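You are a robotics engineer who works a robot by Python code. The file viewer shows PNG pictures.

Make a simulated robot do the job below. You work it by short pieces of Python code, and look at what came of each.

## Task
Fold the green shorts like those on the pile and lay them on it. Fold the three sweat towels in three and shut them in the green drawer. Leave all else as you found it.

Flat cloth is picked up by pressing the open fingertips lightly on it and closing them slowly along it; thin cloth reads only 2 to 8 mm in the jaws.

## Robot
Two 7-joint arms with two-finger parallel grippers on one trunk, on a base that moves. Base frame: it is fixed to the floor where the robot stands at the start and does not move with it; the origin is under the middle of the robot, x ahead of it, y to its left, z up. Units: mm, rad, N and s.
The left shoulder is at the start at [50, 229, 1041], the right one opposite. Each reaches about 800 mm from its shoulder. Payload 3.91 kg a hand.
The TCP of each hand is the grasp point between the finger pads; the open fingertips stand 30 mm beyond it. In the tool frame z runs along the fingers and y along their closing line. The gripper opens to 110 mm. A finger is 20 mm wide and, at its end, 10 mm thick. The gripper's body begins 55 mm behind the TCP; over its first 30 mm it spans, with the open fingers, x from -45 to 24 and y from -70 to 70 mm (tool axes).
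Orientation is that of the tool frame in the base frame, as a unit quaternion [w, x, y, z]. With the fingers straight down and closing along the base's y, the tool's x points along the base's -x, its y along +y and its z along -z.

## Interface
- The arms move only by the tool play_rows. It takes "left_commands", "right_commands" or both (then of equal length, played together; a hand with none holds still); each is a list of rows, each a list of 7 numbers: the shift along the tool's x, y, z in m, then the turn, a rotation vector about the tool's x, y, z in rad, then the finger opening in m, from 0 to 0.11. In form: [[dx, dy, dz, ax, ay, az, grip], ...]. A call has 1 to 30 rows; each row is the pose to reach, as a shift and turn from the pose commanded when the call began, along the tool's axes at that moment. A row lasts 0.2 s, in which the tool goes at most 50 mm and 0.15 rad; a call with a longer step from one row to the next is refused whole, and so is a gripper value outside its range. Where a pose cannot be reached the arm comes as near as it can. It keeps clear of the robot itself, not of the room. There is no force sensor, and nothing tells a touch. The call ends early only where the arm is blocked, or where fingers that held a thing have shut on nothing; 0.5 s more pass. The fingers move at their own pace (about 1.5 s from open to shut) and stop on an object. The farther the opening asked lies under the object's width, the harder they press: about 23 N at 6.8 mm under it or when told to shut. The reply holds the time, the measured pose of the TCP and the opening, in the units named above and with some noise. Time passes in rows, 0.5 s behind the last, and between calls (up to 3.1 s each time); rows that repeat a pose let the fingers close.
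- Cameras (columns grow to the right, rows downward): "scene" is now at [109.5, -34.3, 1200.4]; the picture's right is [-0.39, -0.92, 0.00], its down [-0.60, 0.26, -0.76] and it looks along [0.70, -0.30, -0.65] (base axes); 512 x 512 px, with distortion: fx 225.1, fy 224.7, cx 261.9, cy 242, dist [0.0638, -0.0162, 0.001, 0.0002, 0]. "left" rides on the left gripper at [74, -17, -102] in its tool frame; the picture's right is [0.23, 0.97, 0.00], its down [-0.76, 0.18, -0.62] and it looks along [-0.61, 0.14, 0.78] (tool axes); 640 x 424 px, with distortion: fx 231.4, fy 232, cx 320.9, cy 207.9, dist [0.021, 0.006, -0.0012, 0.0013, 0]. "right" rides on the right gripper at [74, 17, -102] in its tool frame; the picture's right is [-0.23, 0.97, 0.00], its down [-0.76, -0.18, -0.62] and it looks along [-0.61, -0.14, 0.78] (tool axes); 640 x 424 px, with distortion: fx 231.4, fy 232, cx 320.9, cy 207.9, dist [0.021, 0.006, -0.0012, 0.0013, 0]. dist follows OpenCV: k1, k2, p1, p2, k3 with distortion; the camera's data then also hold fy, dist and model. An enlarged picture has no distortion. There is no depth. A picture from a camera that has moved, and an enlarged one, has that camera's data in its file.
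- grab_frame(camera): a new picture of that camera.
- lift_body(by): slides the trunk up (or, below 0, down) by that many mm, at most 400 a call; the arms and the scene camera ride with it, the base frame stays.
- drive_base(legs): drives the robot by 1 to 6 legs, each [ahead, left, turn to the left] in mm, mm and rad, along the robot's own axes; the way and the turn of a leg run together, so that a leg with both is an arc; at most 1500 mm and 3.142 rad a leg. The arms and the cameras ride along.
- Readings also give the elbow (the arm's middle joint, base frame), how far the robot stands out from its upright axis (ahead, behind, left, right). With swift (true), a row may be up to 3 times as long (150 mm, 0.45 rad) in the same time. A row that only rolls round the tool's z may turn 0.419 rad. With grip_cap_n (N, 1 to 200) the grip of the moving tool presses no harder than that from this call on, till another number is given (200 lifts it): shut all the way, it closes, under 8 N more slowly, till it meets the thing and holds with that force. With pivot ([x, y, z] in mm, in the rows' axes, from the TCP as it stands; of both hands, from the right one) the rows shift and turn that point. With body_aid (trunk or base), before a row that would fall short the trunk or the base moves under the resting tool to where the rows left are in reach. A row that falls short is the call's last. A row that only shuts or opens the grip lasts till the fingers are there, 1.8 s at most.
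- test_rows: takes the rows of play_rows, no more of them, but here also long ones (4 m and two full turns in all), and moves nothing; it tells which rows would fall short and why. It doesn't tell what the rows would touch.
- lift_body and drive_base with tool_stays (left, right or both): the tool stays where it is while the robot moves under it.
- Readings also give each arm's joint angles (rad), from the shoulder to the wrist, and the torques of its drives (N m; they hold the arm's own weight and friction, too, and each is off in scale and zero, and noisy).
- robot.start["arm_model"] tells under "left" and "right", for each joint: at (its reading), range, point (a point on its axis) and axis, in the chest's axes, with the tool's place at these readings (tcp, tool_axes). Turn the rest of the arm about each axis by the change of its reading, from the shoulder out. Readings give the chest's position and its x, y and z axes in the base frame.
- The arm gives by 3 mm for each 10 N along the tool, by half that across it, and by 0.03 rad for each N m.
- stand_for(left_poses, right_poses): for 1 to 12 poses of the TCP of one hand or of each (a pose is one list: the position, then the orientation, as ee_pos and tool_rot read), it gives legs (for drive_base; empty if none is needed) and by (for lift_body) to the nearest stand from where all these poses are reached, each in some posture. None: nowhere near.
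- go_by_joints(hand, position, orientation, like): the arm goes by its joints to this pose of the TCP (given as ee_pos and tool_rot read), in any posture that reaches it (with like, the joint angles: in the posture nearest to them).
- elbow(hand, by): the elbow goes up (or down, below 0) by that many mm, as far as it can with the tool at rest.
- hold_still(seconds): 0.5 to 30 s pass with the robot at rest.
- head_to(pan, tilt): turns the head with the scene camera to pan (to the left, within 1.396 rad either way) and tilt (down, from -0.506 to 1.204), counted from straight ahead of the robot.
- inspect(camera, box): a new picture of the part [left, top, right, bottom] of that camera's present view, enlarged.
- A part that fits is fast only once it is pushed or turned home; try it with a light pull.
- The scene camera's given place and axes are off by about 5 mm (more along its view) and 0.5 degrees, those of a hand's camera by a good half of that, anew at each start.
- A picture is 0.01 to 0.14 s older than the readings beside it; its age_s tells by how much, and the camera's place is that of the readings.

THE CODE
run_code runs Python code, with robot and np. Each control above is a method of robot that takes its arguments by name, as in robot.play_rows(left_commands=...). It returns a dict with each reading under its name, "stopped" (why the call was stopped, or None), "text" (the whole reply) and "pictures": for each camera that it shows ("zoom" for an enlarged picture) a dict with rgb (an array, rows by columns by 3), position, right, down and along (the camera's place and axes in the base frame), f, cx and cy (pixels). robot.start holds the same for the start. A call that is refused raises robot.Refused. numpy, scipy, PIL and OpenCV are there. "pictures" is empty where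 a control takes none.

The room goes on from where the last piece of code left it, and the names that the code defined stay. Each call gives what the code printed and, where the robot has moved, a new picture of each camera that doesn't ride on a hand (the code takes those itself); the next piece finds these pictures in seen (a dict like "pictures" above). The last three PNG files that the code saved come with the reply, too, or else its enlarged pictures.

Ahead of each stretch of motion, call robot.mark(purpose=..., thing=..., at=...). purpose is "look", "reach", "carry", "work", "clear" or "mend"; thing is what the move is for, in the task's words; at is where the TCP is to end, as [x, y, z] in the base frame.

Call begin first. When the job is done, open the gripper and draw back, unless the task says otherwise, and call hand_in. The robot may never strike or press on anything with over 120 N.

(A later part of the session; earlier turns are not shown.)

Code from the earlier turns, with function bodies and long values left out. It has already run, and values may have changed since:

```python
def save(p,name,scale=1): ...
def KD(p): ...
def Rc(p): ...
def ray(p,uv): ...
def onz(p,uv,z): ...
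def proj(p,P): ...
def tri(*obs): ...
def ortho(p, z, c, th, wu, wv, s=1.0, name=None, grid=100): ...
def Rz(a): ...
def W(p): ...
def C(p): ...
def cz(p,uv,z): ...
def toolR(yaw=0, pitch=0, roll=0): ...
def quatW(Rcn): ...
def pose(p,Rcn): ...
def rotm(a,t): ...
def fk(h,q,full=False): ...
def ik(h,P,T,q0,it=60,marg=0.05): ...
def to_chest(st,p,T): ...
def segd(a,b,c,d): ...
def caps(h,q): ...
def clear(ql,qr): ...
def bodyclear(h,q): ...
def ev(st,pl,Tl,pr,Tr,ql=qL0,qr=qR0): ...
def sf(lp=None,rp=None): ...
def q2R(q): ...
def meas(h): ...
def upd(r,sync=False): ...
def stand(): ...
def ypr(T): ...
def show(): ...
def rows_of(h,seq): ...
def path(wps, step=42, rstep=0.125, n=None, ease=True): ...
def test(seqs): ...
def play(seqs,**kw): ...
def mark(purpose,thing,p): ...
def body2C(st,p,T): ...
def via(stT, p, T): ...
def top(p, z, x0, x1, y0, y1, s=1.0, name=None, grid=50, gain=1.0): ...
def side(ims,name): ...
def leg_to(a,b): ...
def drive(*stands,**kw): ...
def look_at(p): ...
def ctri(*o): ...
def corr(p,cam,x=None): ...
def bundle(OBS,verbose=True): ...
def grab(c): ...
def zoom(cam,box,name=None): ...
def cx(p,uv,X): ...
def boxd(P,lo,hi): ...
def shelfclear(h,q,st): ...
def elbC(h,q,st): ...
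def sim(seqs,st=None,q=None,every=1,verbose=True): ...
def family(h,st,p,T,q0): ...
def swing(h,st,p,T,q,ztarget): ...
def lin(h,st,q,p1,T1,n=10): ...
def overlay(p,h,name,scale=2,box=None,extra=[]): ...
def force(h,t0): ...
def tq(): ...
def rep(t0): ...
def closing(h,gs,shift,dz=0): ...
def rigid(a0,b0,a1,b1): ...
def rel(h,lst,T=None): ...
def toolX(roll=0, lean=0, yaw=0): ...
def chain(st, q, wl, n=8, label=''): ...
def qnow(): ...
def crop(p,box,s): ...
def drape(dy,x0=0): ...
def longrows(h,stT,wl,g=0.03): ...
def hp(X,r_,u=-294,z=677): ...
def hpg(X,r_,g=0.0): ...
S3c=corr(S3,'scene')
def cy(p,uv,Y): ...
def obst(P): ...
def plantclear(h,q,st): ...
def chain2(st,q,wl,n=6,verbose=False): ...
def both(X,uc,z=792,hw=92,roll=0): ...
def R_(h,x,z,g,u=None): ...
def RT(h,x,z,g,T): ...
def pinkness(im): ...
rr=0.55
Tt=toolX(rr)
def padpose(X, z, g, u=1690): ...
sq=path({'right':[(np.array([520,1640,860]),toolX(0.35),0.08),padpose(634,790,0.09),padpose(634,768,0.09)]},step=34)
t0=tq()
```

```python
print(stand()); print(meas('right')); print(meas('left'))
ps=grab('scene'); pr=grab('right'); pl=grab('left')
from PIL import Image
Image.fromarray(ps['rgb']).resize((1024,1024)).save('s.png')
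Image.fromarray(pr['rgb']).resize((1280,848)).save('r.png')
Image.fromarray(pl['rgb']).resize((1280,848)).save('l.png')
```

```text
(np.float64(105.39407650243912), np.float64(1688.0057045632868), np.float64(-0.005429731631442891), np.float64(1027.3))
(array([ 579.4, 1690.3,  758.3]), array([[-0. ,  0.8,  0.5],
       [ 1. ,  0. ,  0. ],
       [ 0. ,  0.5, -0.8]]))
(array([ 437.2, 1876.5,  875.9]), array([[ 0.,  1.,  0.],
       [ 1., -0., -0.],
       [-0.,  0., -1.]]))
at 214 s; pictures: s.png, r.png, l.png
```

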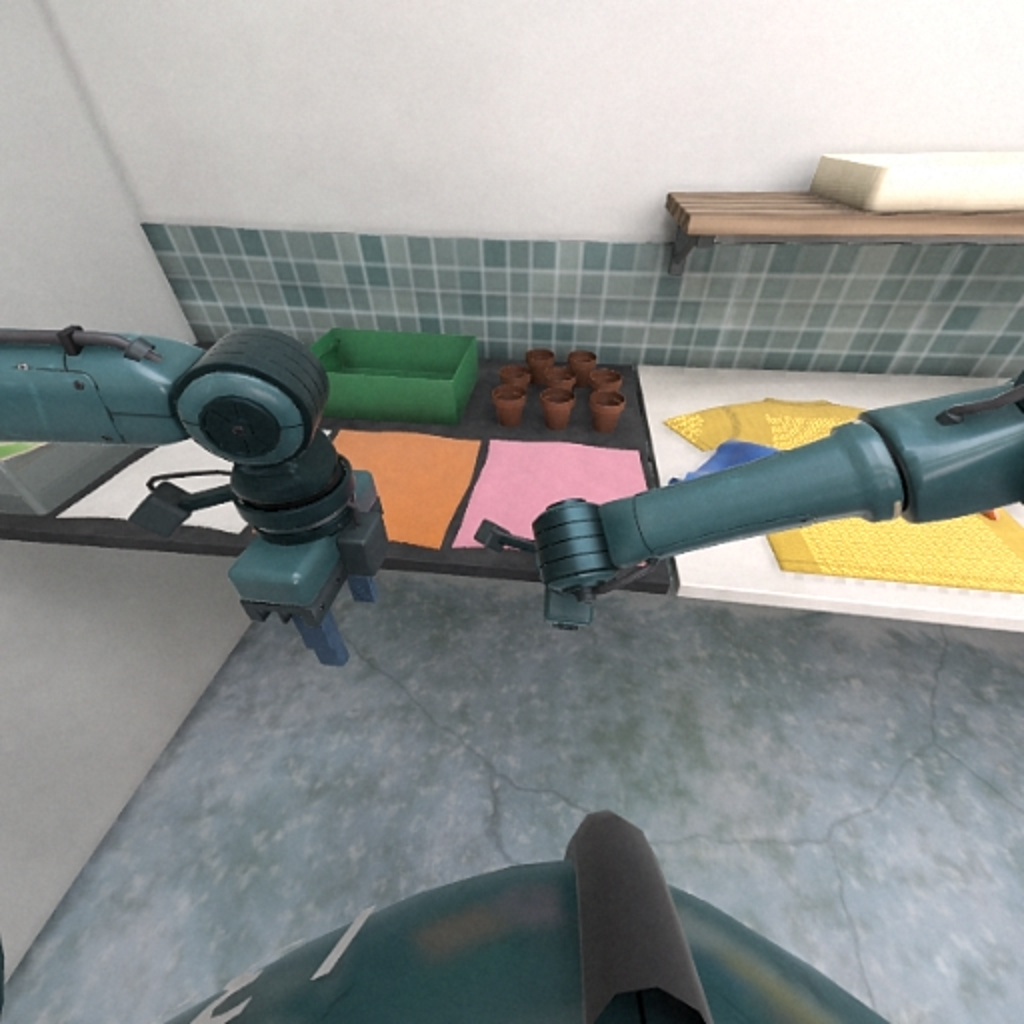

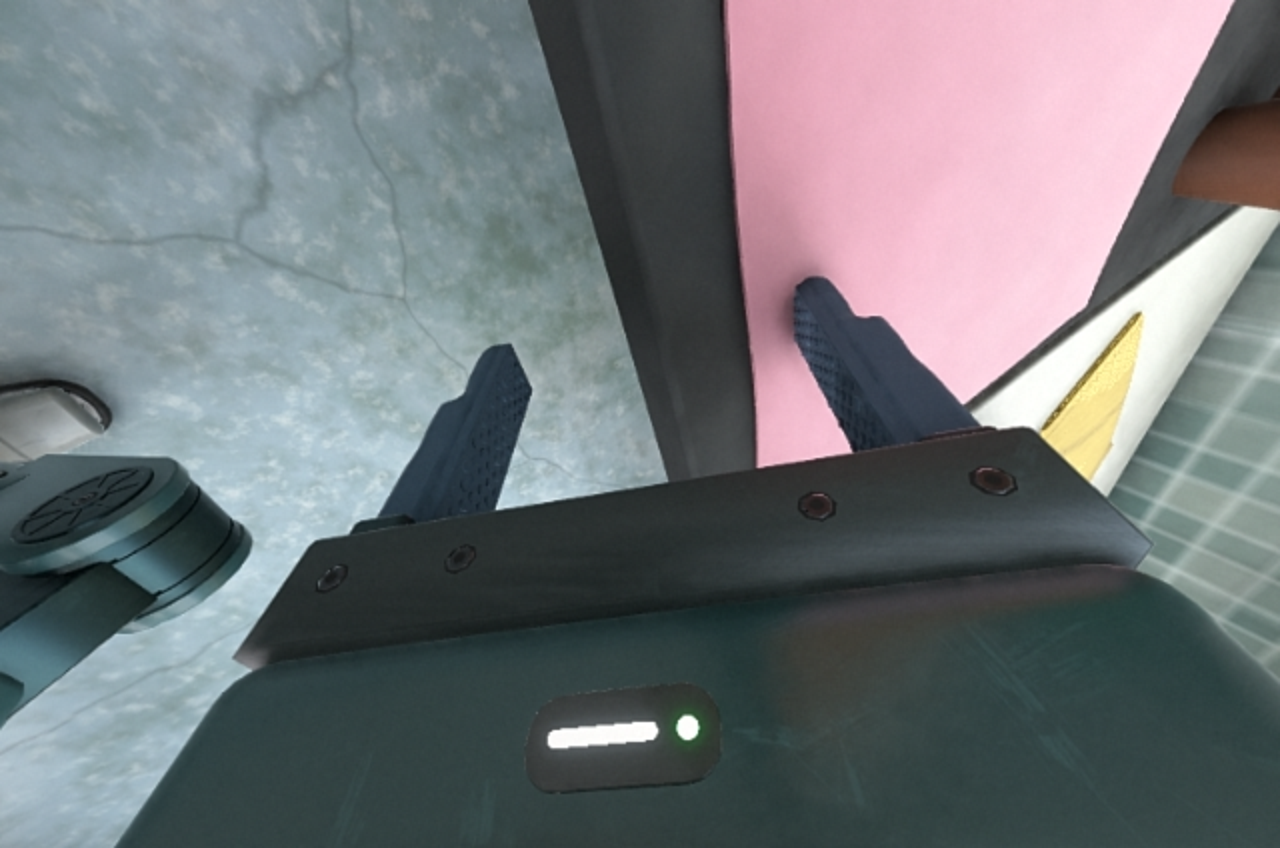

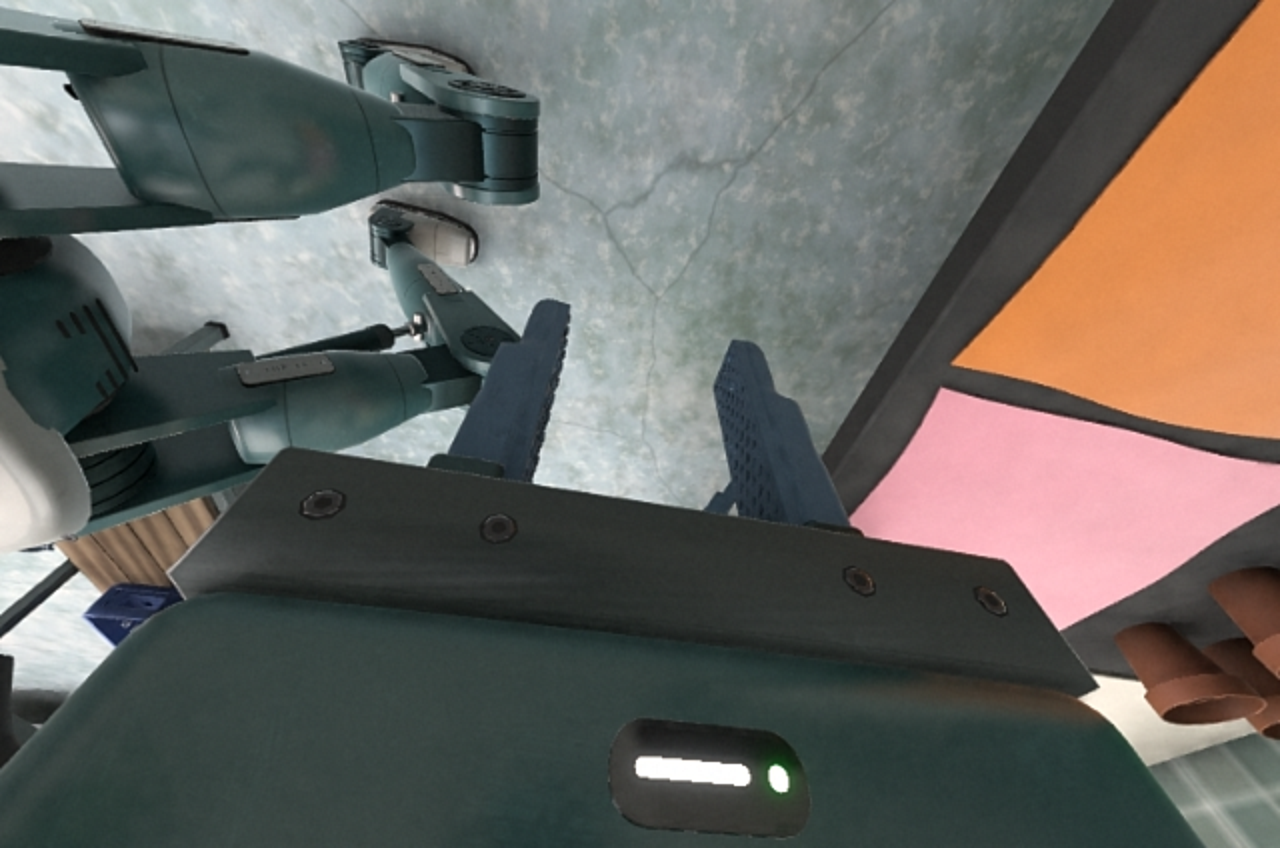

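```python
import inspect
print(padpose(634,753.5,0.09))
z0=zoom('right',[340,100,480,240],'z0.png')
```

```text
(array([ 580. , 1690. ,  755.6]), array([[-0. ,  0.9,  0.5],
       [ 1. ,  0. ,  0. ],
       [-0. ,  0.5, -0.9]]), 0.09)
at 214 s; pictures: z0.png
```

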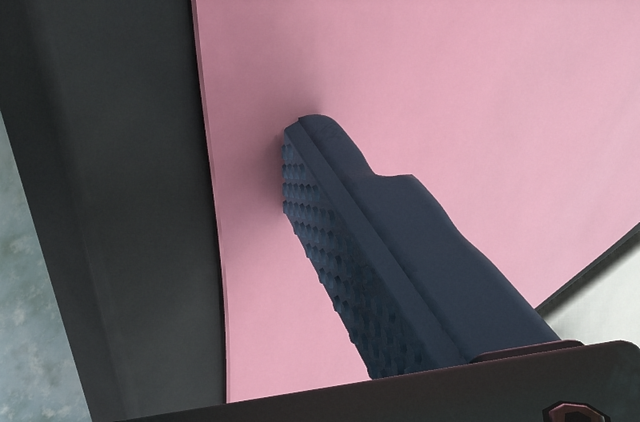

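```python
mark('reach','pink sweat towel',padpose(600,754,0.05)[0])
seqs=path({'right':[padpose(625,754,0.08),padpose(612,754,0.066),padpose(600,754,0.05)]},step=4)
print(len(seqs['right']) if isinstance(seqs,dict) else seqs)
r=play(seqs)
print(meas('right'))
z1=zoom('right',[340,100,480,240],'z1.png')
pr=grab('right'); Image.fromarray(pr['rgb']).resize((1280,848)).save('r.png')
```

```text
7
(array([ 565. , 1690.3,  768.1]), array([[ 0. ,  0.8,  0.5],
       [ 1. , -0. ,  0. ],
       [ 0. ,  0.5, -0.8]]))
at 216 s; pictures: scene, z1.png, r.png
```

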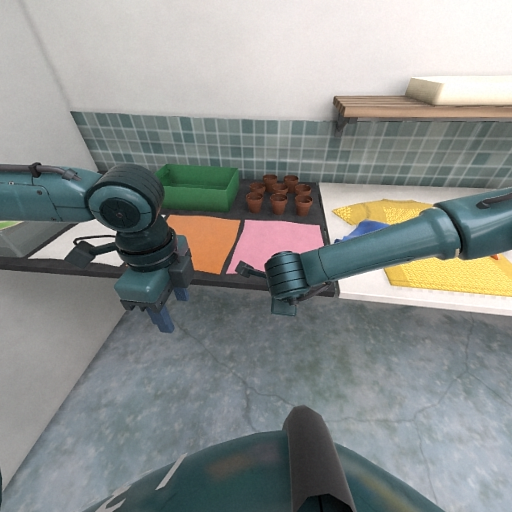

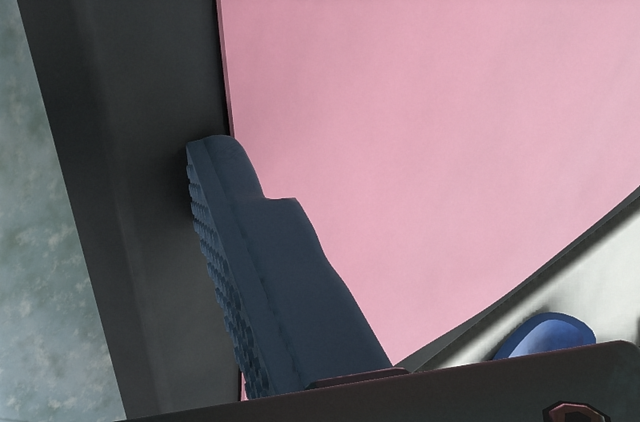

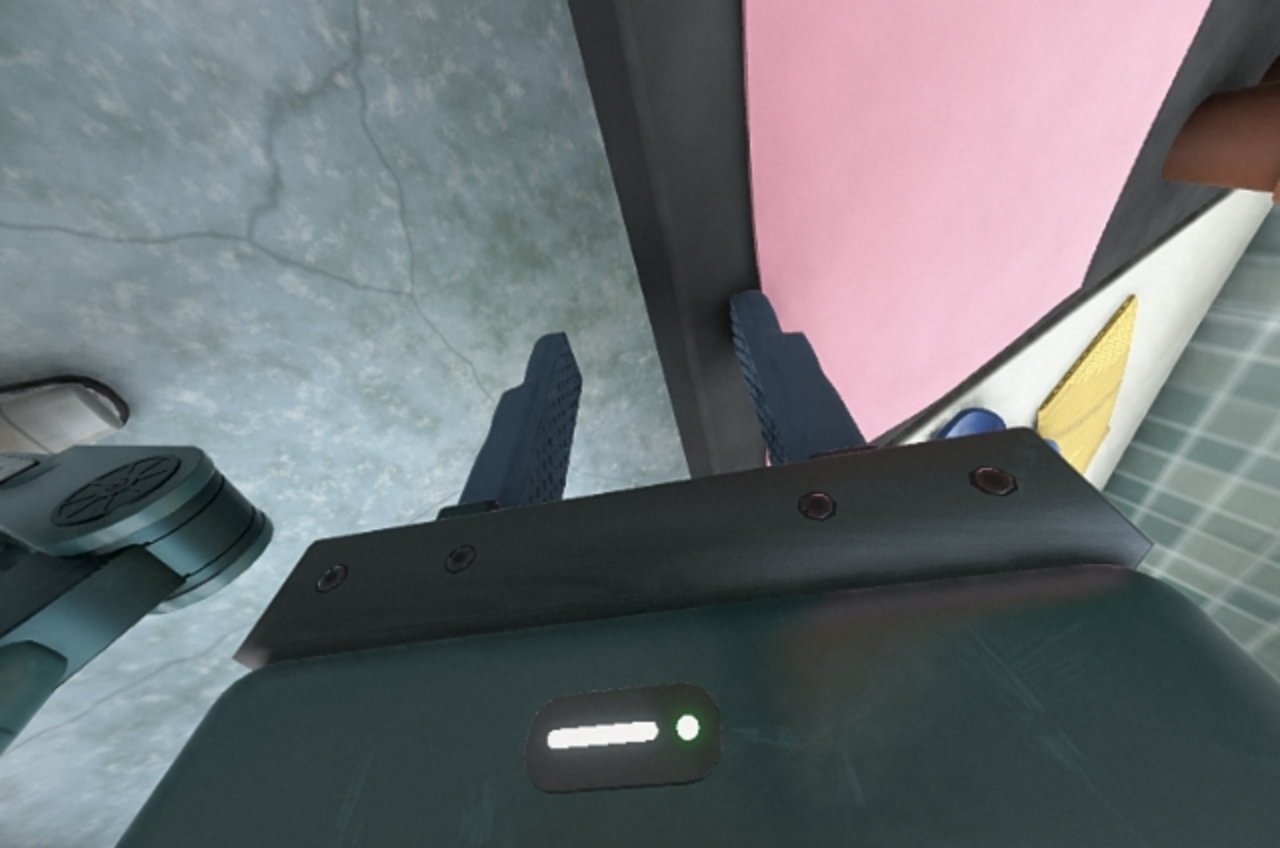

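```python
import os,glob,time
print(os.getcwd())
fs=sorted(glob.glob('*.png'),key=os.path.getmtime)
print([(f,Image.open(f).size) for f in fs])
pics=[k for k,v in globals().items() if isinstance(v,dict) and 'rgb' in v]
print(pics)
for k in pics:
    v=globals()[k]
    print(k,v['rgb'].shape,np.round(C(np.array(v['position']))),np.round(C(np.array(v['along'])),2),round(v['f']))
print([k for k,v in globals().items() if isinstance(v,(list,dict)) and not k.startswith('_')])
```

```text
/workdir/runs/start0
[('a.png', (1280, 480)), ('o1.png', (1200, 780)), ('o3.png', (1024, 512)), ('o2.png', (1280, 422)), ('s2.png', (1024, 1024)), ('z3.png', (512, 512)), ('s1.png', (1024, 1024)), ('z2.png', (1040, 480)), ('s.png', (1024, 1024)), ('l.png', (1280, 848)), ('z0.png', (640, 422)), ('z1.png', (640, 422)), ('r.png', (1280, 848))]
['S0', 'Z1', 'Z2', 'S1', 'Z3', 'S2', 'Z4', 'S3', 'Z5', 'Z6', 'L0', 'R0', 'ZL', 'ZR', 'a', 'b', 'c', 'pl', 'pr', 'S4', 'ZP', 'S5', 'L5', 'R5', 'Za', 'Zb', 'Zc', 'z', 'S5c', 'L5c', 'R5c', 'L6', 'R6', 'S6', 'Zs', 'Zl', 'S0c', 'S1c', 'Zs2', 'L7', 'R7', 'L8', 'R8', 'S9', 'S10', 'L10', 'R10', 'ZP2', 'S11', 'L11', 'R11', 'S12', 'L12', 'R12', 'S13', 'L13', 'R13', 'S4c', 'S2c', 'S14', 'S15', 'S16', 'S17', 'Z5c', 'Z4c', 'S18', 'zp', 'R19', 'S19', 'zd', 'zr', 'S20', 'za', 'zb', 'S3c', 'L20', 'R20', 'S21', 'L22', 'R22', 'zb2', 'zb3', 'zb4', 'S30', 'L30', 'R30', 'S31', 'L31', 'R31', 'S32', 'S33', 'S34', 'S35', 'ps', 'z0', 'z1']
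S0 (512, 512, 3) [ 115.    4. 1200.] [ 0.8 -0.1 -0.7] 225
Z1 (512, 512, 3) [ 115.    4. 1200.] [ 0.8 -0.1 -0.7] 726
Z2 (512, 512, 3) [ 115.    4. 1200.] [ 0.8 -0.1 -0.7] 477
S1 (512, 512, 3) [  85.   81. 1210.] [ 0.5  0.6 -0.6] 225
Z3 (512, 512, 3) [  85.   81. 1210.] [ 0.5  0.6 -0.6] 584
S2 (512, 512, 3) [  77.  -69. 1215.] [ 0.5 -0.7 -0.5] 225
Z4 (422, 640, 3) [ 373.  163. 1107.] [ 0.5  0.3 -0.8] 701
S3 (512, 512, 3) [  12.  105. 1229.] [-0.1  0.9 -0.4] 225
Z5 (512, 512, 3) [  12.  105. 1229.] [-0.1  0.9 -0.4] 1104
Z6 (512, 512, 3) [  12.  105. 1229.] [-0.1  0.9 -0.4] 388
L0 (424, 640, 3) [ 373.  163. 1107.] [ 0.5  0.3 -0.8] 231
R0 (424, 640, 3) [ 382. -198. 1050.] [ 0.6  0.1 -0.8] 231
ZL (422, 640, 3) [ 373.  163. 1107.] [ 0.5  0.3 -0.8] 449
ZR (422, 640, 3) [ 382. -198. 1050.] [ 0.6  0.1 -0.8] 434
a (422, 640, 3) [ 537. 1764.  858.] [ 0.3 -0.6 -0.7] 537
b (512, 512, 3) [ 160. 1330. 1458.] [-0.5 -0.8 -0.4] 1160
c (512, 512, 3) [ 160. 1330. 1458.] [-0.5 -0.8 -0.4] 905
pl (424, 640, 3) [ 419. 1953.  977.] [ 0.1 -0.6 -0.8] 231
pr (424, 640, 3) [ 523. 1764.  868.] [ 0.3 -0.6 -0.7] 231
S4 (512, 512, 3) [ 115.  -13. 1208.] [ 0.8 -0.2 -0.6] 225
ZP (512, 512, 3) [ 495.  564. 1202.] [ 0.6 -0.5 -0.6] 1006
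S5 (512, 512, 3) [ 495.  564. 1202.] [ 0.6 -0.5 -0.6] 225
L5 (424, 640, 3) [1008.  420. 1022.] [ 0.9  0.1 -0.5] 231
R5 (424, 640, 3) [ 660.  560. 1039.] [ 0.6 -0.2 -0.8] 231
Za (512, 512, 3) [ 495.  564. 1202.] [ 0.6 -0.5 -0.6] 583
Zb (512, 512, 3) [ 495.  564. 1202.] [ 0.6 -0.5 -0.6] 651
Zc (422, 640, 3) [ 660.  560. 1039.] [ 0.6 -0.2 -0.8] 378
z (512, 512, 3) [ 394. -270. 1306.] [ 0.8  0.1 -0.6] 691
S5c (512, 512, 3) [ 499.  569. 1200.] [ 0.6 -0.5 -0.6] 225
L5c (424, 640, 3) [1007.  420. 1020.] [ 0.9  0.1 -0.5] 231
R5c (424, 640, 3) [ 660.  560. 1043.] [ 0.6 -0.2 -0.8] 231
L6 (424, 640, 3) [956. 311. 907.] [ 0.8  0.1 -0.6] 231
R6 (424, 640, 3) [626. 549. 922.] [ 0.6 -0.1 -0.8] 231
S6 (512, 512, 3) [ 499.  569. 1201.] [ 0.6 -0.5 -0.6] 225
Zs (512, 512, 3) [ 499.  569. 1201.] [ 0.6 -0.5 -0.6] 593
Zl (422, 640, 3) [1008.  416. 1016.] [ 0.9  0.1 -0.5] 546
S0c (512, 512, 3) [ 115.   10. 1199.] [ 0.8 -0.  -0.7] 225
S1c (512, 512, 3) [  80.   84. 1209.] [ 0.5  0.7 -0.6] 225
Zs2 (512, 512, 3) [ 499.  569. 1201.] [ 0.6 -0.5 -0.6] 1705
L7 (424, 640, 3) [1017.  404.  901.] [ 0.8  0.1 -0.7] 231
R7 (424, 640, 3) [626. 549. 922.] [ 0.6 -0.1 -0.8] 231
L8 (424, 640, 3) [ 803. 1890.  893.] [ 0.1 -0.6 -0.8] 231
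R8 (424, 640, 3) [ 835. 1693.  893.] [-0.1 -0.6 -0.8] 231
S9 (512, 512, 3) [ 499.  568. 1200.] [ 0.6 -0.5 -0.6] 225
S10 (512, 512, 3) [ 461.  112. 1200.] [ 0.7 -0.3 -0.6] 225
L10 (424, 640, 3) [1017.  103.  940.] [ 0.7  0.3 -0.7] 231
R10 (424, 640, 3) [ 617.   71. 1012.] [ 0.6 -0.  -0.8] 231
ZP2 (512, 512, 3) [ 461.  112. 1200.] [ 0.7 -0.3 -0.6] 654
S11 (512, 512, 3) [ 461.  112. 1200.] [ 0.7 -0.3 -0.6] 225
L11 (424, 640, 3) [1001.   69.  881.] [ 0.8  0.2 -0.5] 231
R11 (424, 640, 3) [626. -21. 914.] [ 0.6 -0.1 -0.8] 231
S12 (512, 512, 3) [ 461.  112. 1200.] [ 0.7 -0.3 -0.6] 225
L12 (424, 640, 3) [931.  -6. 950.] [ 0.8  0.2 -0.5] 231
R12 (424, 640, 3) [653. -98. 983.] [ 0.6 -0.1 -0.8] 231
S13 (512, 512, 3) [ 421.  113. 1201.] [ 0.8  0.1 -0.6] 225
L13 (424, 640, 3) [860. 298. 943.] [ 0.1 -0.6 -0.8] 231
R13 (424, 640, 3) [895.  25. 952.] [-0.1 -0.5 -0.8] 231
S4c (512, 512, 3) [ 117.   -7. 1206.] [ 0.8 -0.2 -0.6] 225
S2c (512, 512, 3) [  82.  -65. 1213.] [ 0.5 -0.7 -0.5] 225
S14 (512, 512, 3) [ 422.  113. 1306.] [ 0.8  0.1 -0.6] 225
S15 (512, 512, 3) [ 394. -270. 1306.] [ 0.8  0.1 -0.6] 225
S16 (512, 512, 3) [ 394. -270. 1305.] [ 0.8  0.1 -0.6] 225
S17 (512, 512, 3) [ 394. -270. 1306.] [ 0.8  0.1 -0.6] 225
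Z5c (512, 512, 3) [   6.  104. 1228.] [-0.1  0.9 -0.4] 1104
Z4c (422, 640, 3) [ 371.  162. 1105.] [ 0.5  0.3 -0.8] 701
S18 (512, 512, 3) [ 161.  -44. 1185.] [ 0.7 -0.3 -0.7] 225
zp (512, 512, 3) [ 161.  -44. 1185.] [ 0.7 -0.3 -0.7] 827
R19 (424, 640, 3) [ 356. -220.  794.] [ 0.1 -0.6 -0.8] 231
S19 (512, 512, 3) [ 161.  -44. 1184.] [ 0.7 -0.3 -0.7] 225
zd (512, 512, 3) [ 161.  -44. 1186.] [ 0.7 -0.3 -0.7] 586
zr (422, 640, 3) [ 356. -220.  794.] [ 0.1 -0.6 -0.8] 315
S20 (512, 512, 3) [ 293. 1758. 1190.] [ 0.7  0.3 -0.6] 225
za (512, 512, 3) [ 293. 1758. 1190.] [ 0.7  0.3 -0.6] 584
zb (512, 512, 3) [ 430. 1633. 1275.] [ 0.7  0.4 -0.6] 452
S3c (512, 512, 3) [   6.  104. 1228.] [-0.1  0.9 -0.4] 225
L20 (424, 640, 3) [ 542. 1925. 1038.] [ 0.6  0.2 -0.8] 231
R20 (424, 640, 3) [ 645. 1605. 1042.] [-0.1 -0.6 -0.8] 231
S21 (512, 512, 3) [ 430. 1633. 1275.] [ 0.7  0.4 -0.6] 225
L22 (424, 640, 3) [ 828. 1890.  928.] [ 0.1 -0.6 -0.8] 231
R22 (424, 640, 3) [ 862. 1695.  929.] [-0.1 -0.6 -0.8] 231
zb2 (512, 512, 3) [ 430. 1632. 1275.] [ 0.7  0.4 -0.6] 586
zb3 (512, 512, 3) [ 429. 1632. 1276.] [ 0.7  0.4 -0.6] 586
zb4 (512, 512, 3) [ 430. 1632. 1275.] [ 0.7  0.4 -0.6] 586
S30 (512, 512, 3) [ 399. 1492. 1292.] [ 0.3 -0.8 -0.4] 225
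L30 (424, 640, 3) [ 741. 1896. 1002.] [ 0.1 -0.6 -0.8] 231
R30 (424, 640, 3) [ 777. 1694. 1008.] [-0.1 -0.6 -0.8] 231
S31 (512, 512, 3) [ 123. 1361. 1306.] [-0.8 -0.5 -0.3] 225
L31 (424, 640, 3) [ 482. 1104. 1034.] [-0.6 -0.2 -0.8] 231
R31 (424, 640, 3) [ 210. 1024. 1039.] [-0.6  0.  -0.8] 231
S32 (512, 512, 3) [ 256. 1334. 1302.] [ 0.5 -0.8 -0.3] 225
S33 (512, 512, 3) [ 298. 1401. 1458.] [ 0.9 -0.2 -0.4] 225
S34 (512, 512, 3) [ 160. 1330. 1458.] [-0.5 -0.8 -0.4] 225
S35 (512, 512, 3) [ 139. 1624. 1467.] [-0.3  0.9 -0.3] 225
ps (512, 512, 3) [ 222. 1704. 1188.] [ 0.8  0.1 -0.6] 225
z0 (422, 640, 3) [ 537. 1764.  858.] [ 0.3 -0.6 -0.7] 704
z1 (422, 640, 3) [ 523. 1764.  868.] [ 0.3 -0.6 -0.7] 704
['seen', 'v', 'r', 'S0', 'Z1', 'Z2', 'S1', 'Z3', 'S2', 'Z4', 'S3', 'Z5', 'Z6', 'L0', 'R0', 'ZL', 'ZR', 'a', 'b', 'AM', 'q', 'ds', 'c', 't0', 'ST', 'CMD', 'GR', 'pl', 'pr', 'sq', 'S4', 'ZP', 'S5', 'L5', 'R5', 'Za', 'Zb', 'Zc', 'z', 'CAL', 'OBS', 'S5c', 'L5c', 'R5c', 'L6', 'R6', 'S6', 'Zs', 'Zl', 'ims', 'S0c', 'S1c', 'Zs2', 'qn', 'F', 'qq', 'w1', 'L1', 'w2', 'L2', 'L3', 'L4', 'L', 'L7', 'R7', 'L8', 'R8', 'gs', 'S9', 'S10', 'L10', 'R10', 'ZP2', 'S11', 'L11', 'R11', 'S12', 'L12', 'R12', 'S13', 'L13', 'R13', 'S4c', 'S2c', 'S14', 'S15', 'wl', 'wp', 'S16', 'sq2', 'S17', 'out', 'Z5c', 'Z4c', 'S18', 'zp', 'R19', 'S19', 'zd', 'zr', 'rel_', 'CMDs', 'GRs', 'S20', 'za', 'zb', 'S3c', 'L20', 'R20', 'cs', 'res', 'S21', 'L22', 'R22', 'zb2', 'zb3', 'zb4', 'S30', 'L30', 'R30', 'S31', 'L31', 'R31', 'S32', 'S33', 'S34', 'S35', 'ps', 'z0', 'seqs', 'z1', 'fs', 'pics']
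at 216 s; pictures: none, as the robot has not moved
```

```python
def sheet(keys,name,sz=768):
    ims=[Image.fromarray(globals()[k]['rgb']).resize((sz,sz),Image.LANCZOS) for k in keys]
    W_=Image.new('RGB',(sz*2,sz*((len(ims)+1)//2)))
    for i,im in enumerate(ims): W_.paste(im,((i%2)*sz,(i//2)*sz))
    W_.save(name)
sheet(['S0','S1','S2','S3'],'a.png')
sheet(['S30','S31','S32','S33'],'b.png')
sheet(['S34','S35','S20','Z6'],'c.png')
```

```text
at 216 s; pictures: a.png, b.png, c.png
```

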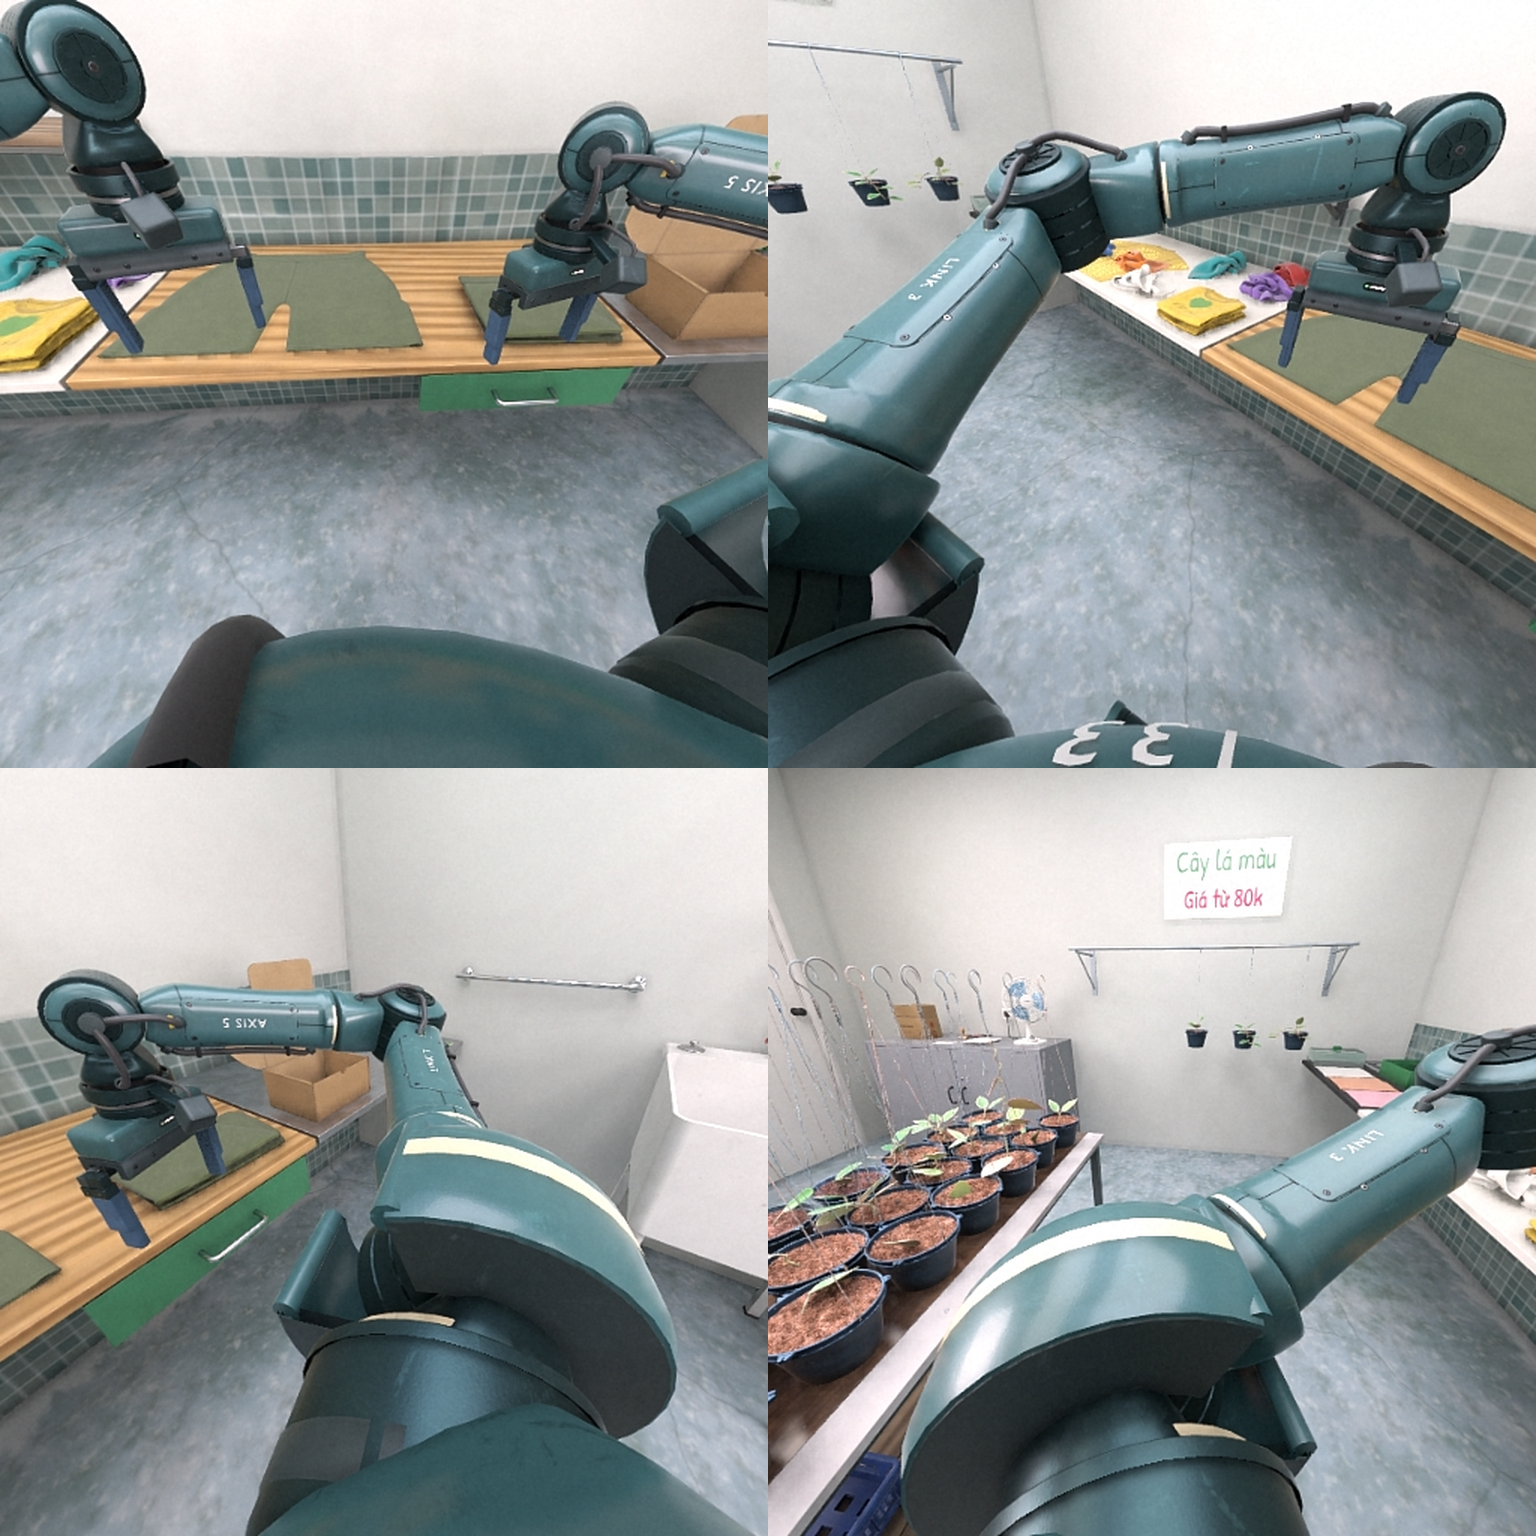

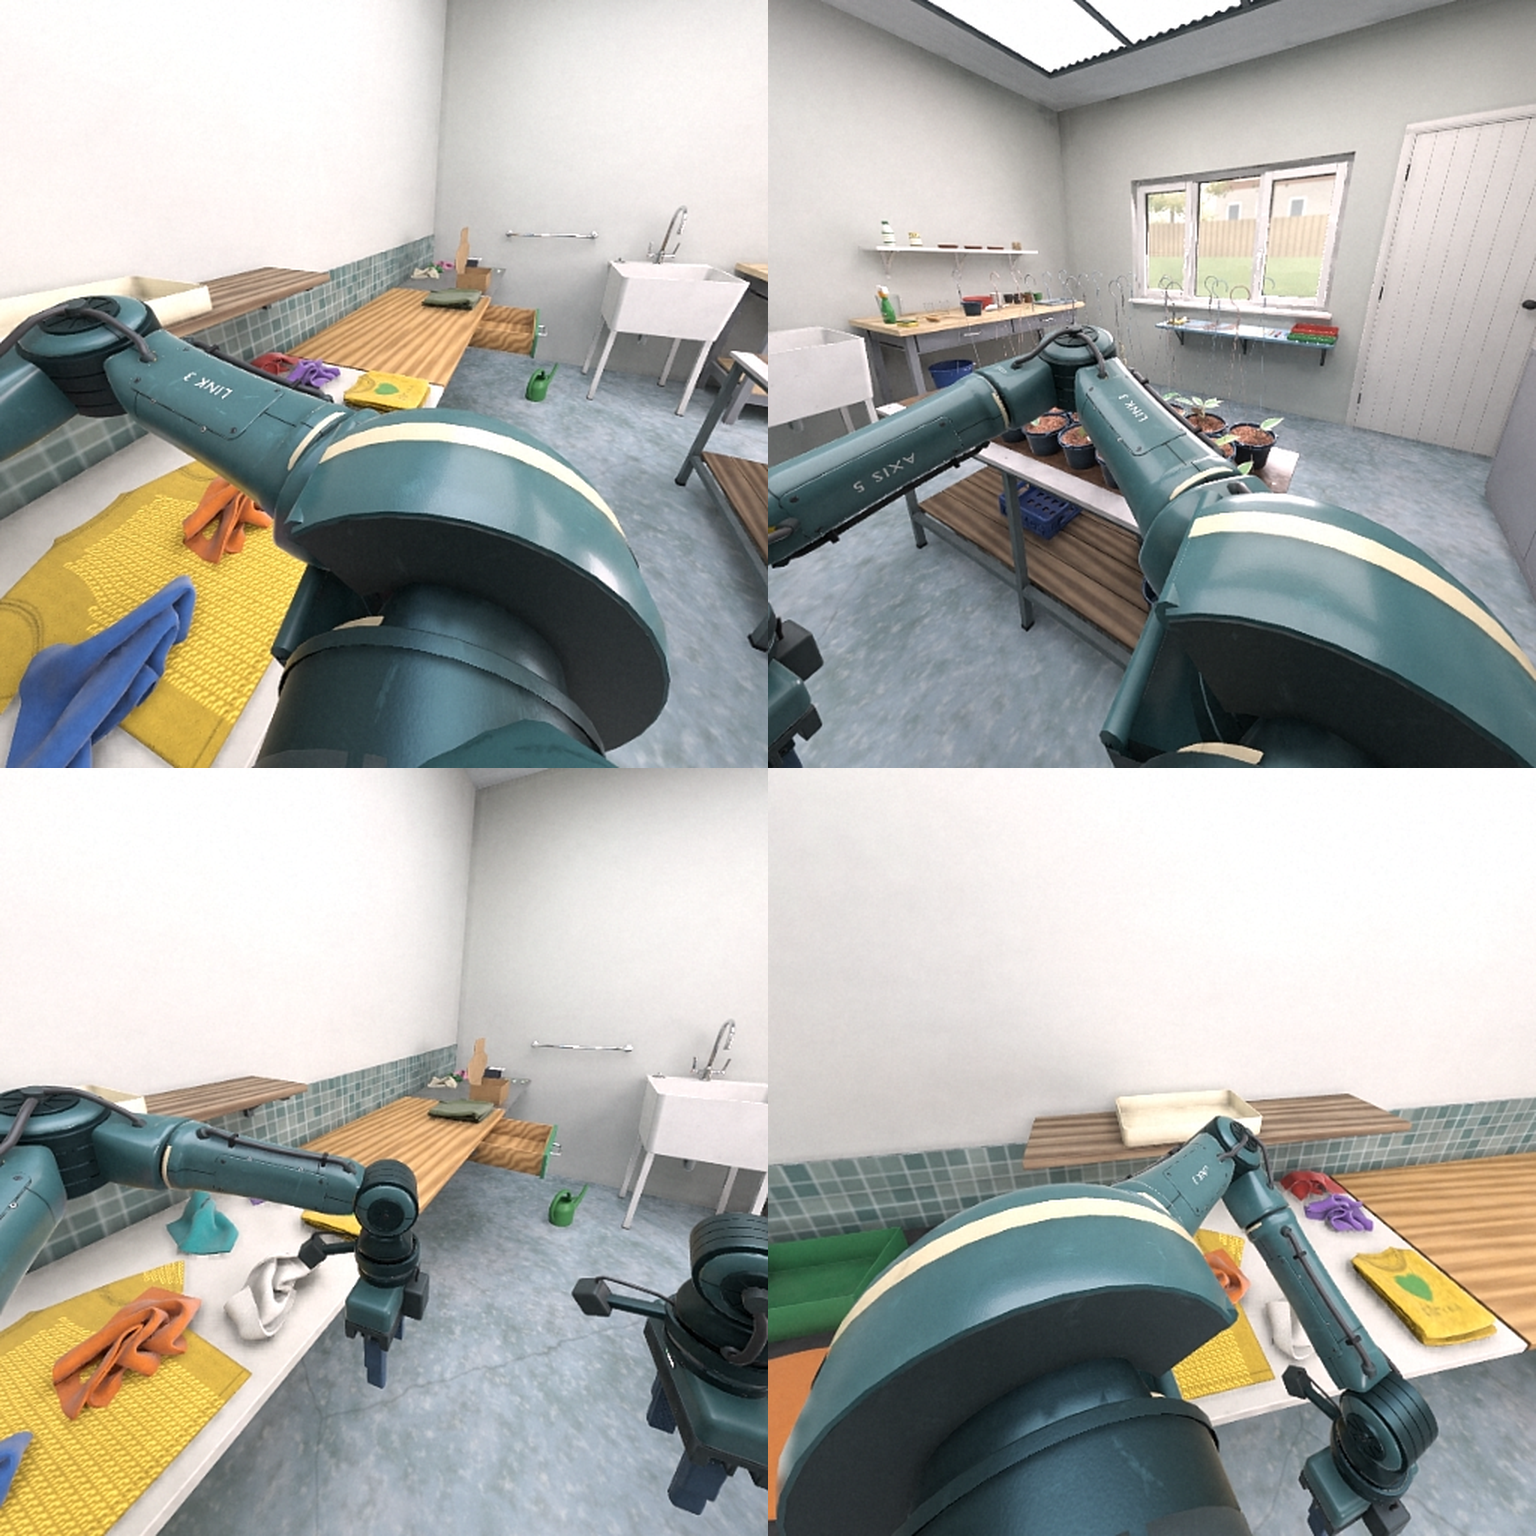

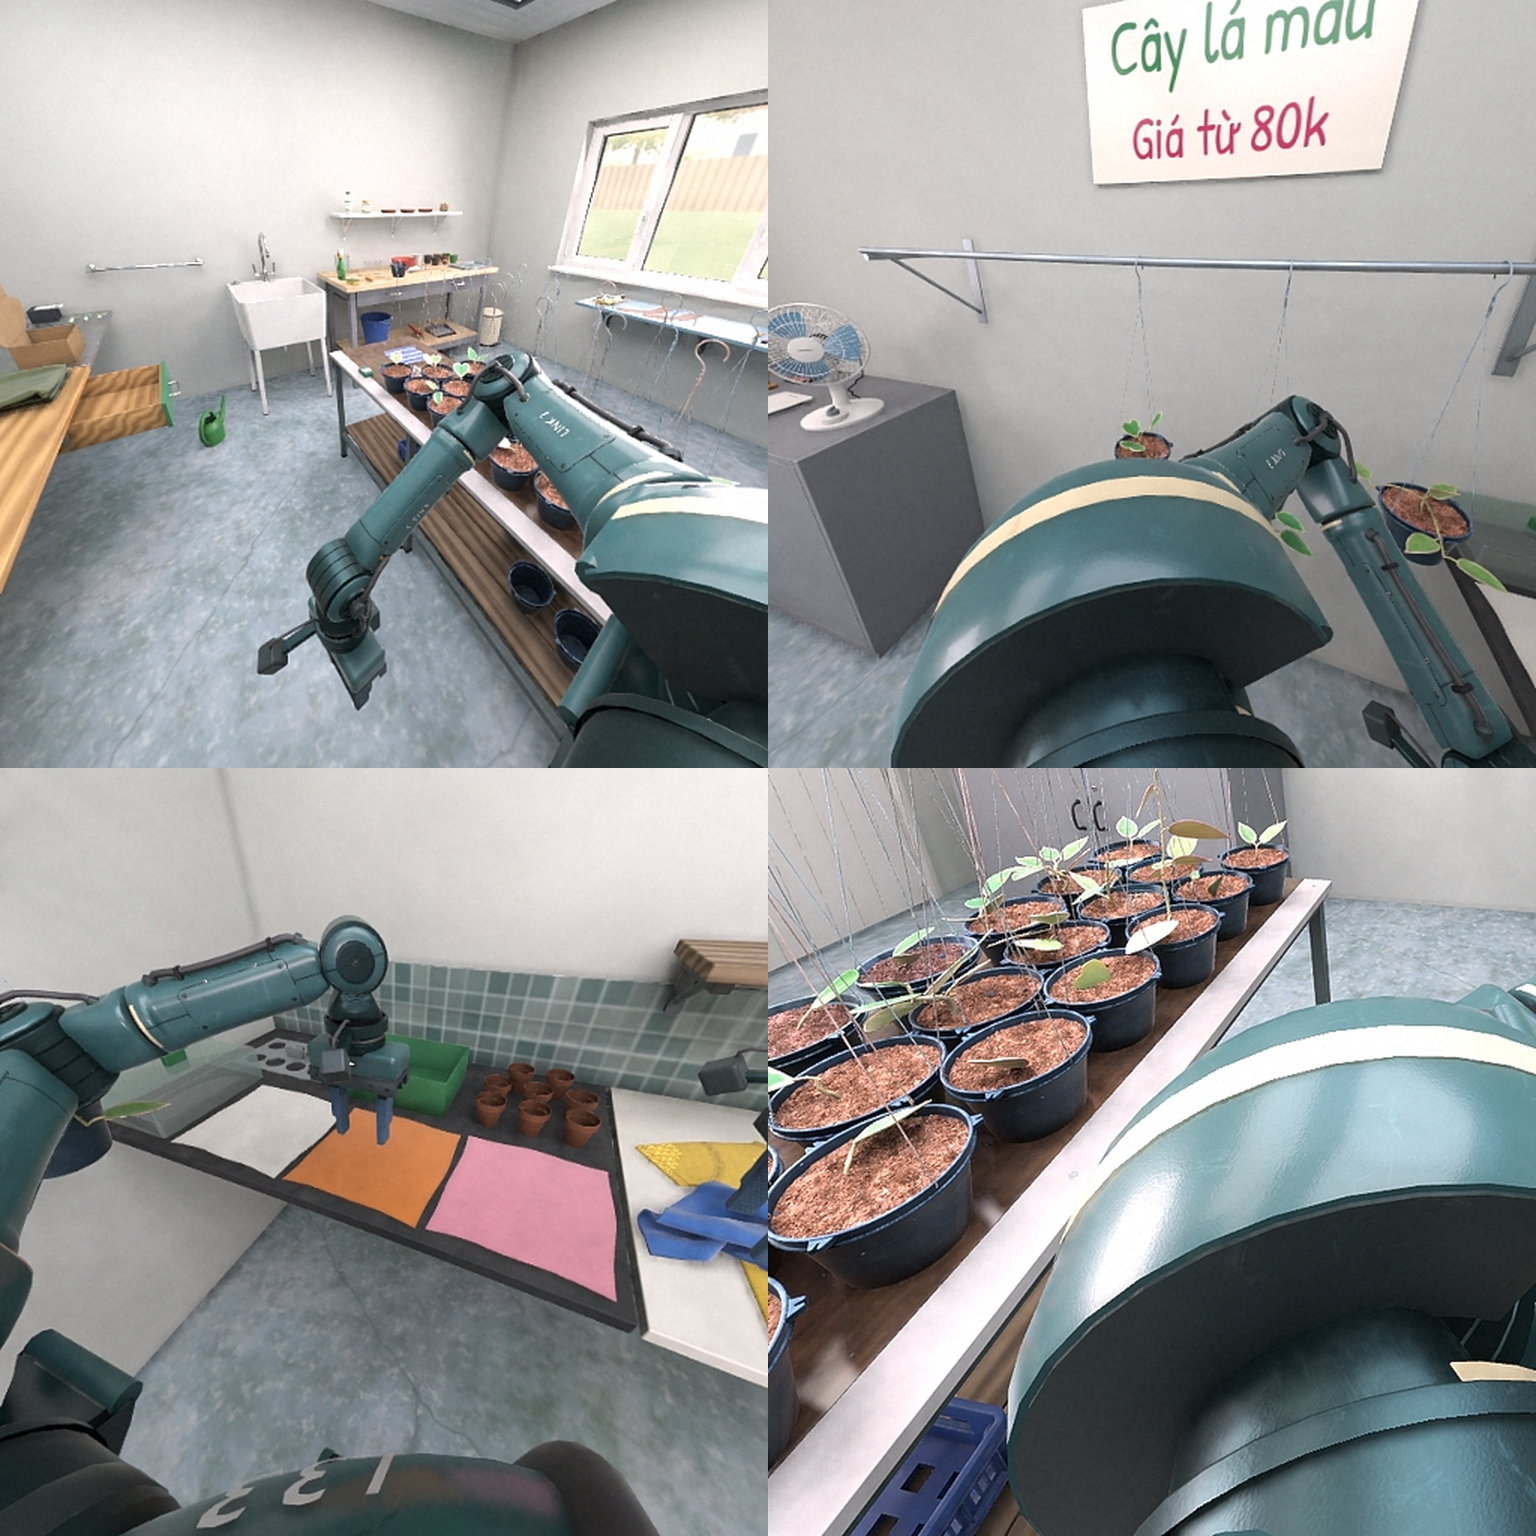

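```python
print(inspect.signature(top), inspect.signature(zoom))
zz=zoom('scene',[150,195,340,295],'a.png')
Image.fromarray(zz['rgb']).resize((1280,int(1280*zz['rgb'].shape[0]/zz['rgb'].shape[1])),Image.LANCZOS).save('a.png')
zl=zoom('left',[400,100,640,340],'b.png')
Image.fromarray(zl['rgb']).resize((1280,int(1280*zl['rgb'].shape[0]/zl['rgb'].shape[1])),Image.LANCZOS).save('b.png')
zr=zoom('right',[330,0,640,230],'c.png')
Image.fromarray(zr['rgb']).resize((1280,int(1280*zr['rgb'].shape[0]/zr['rgb'].shape[1])),Image.LANCZOS).save('c.png')
```

```text
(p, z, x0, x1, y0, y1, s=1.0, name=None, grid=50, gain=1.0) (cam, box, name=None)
at 216 s; pictures: a.png, b.png, c.png
```

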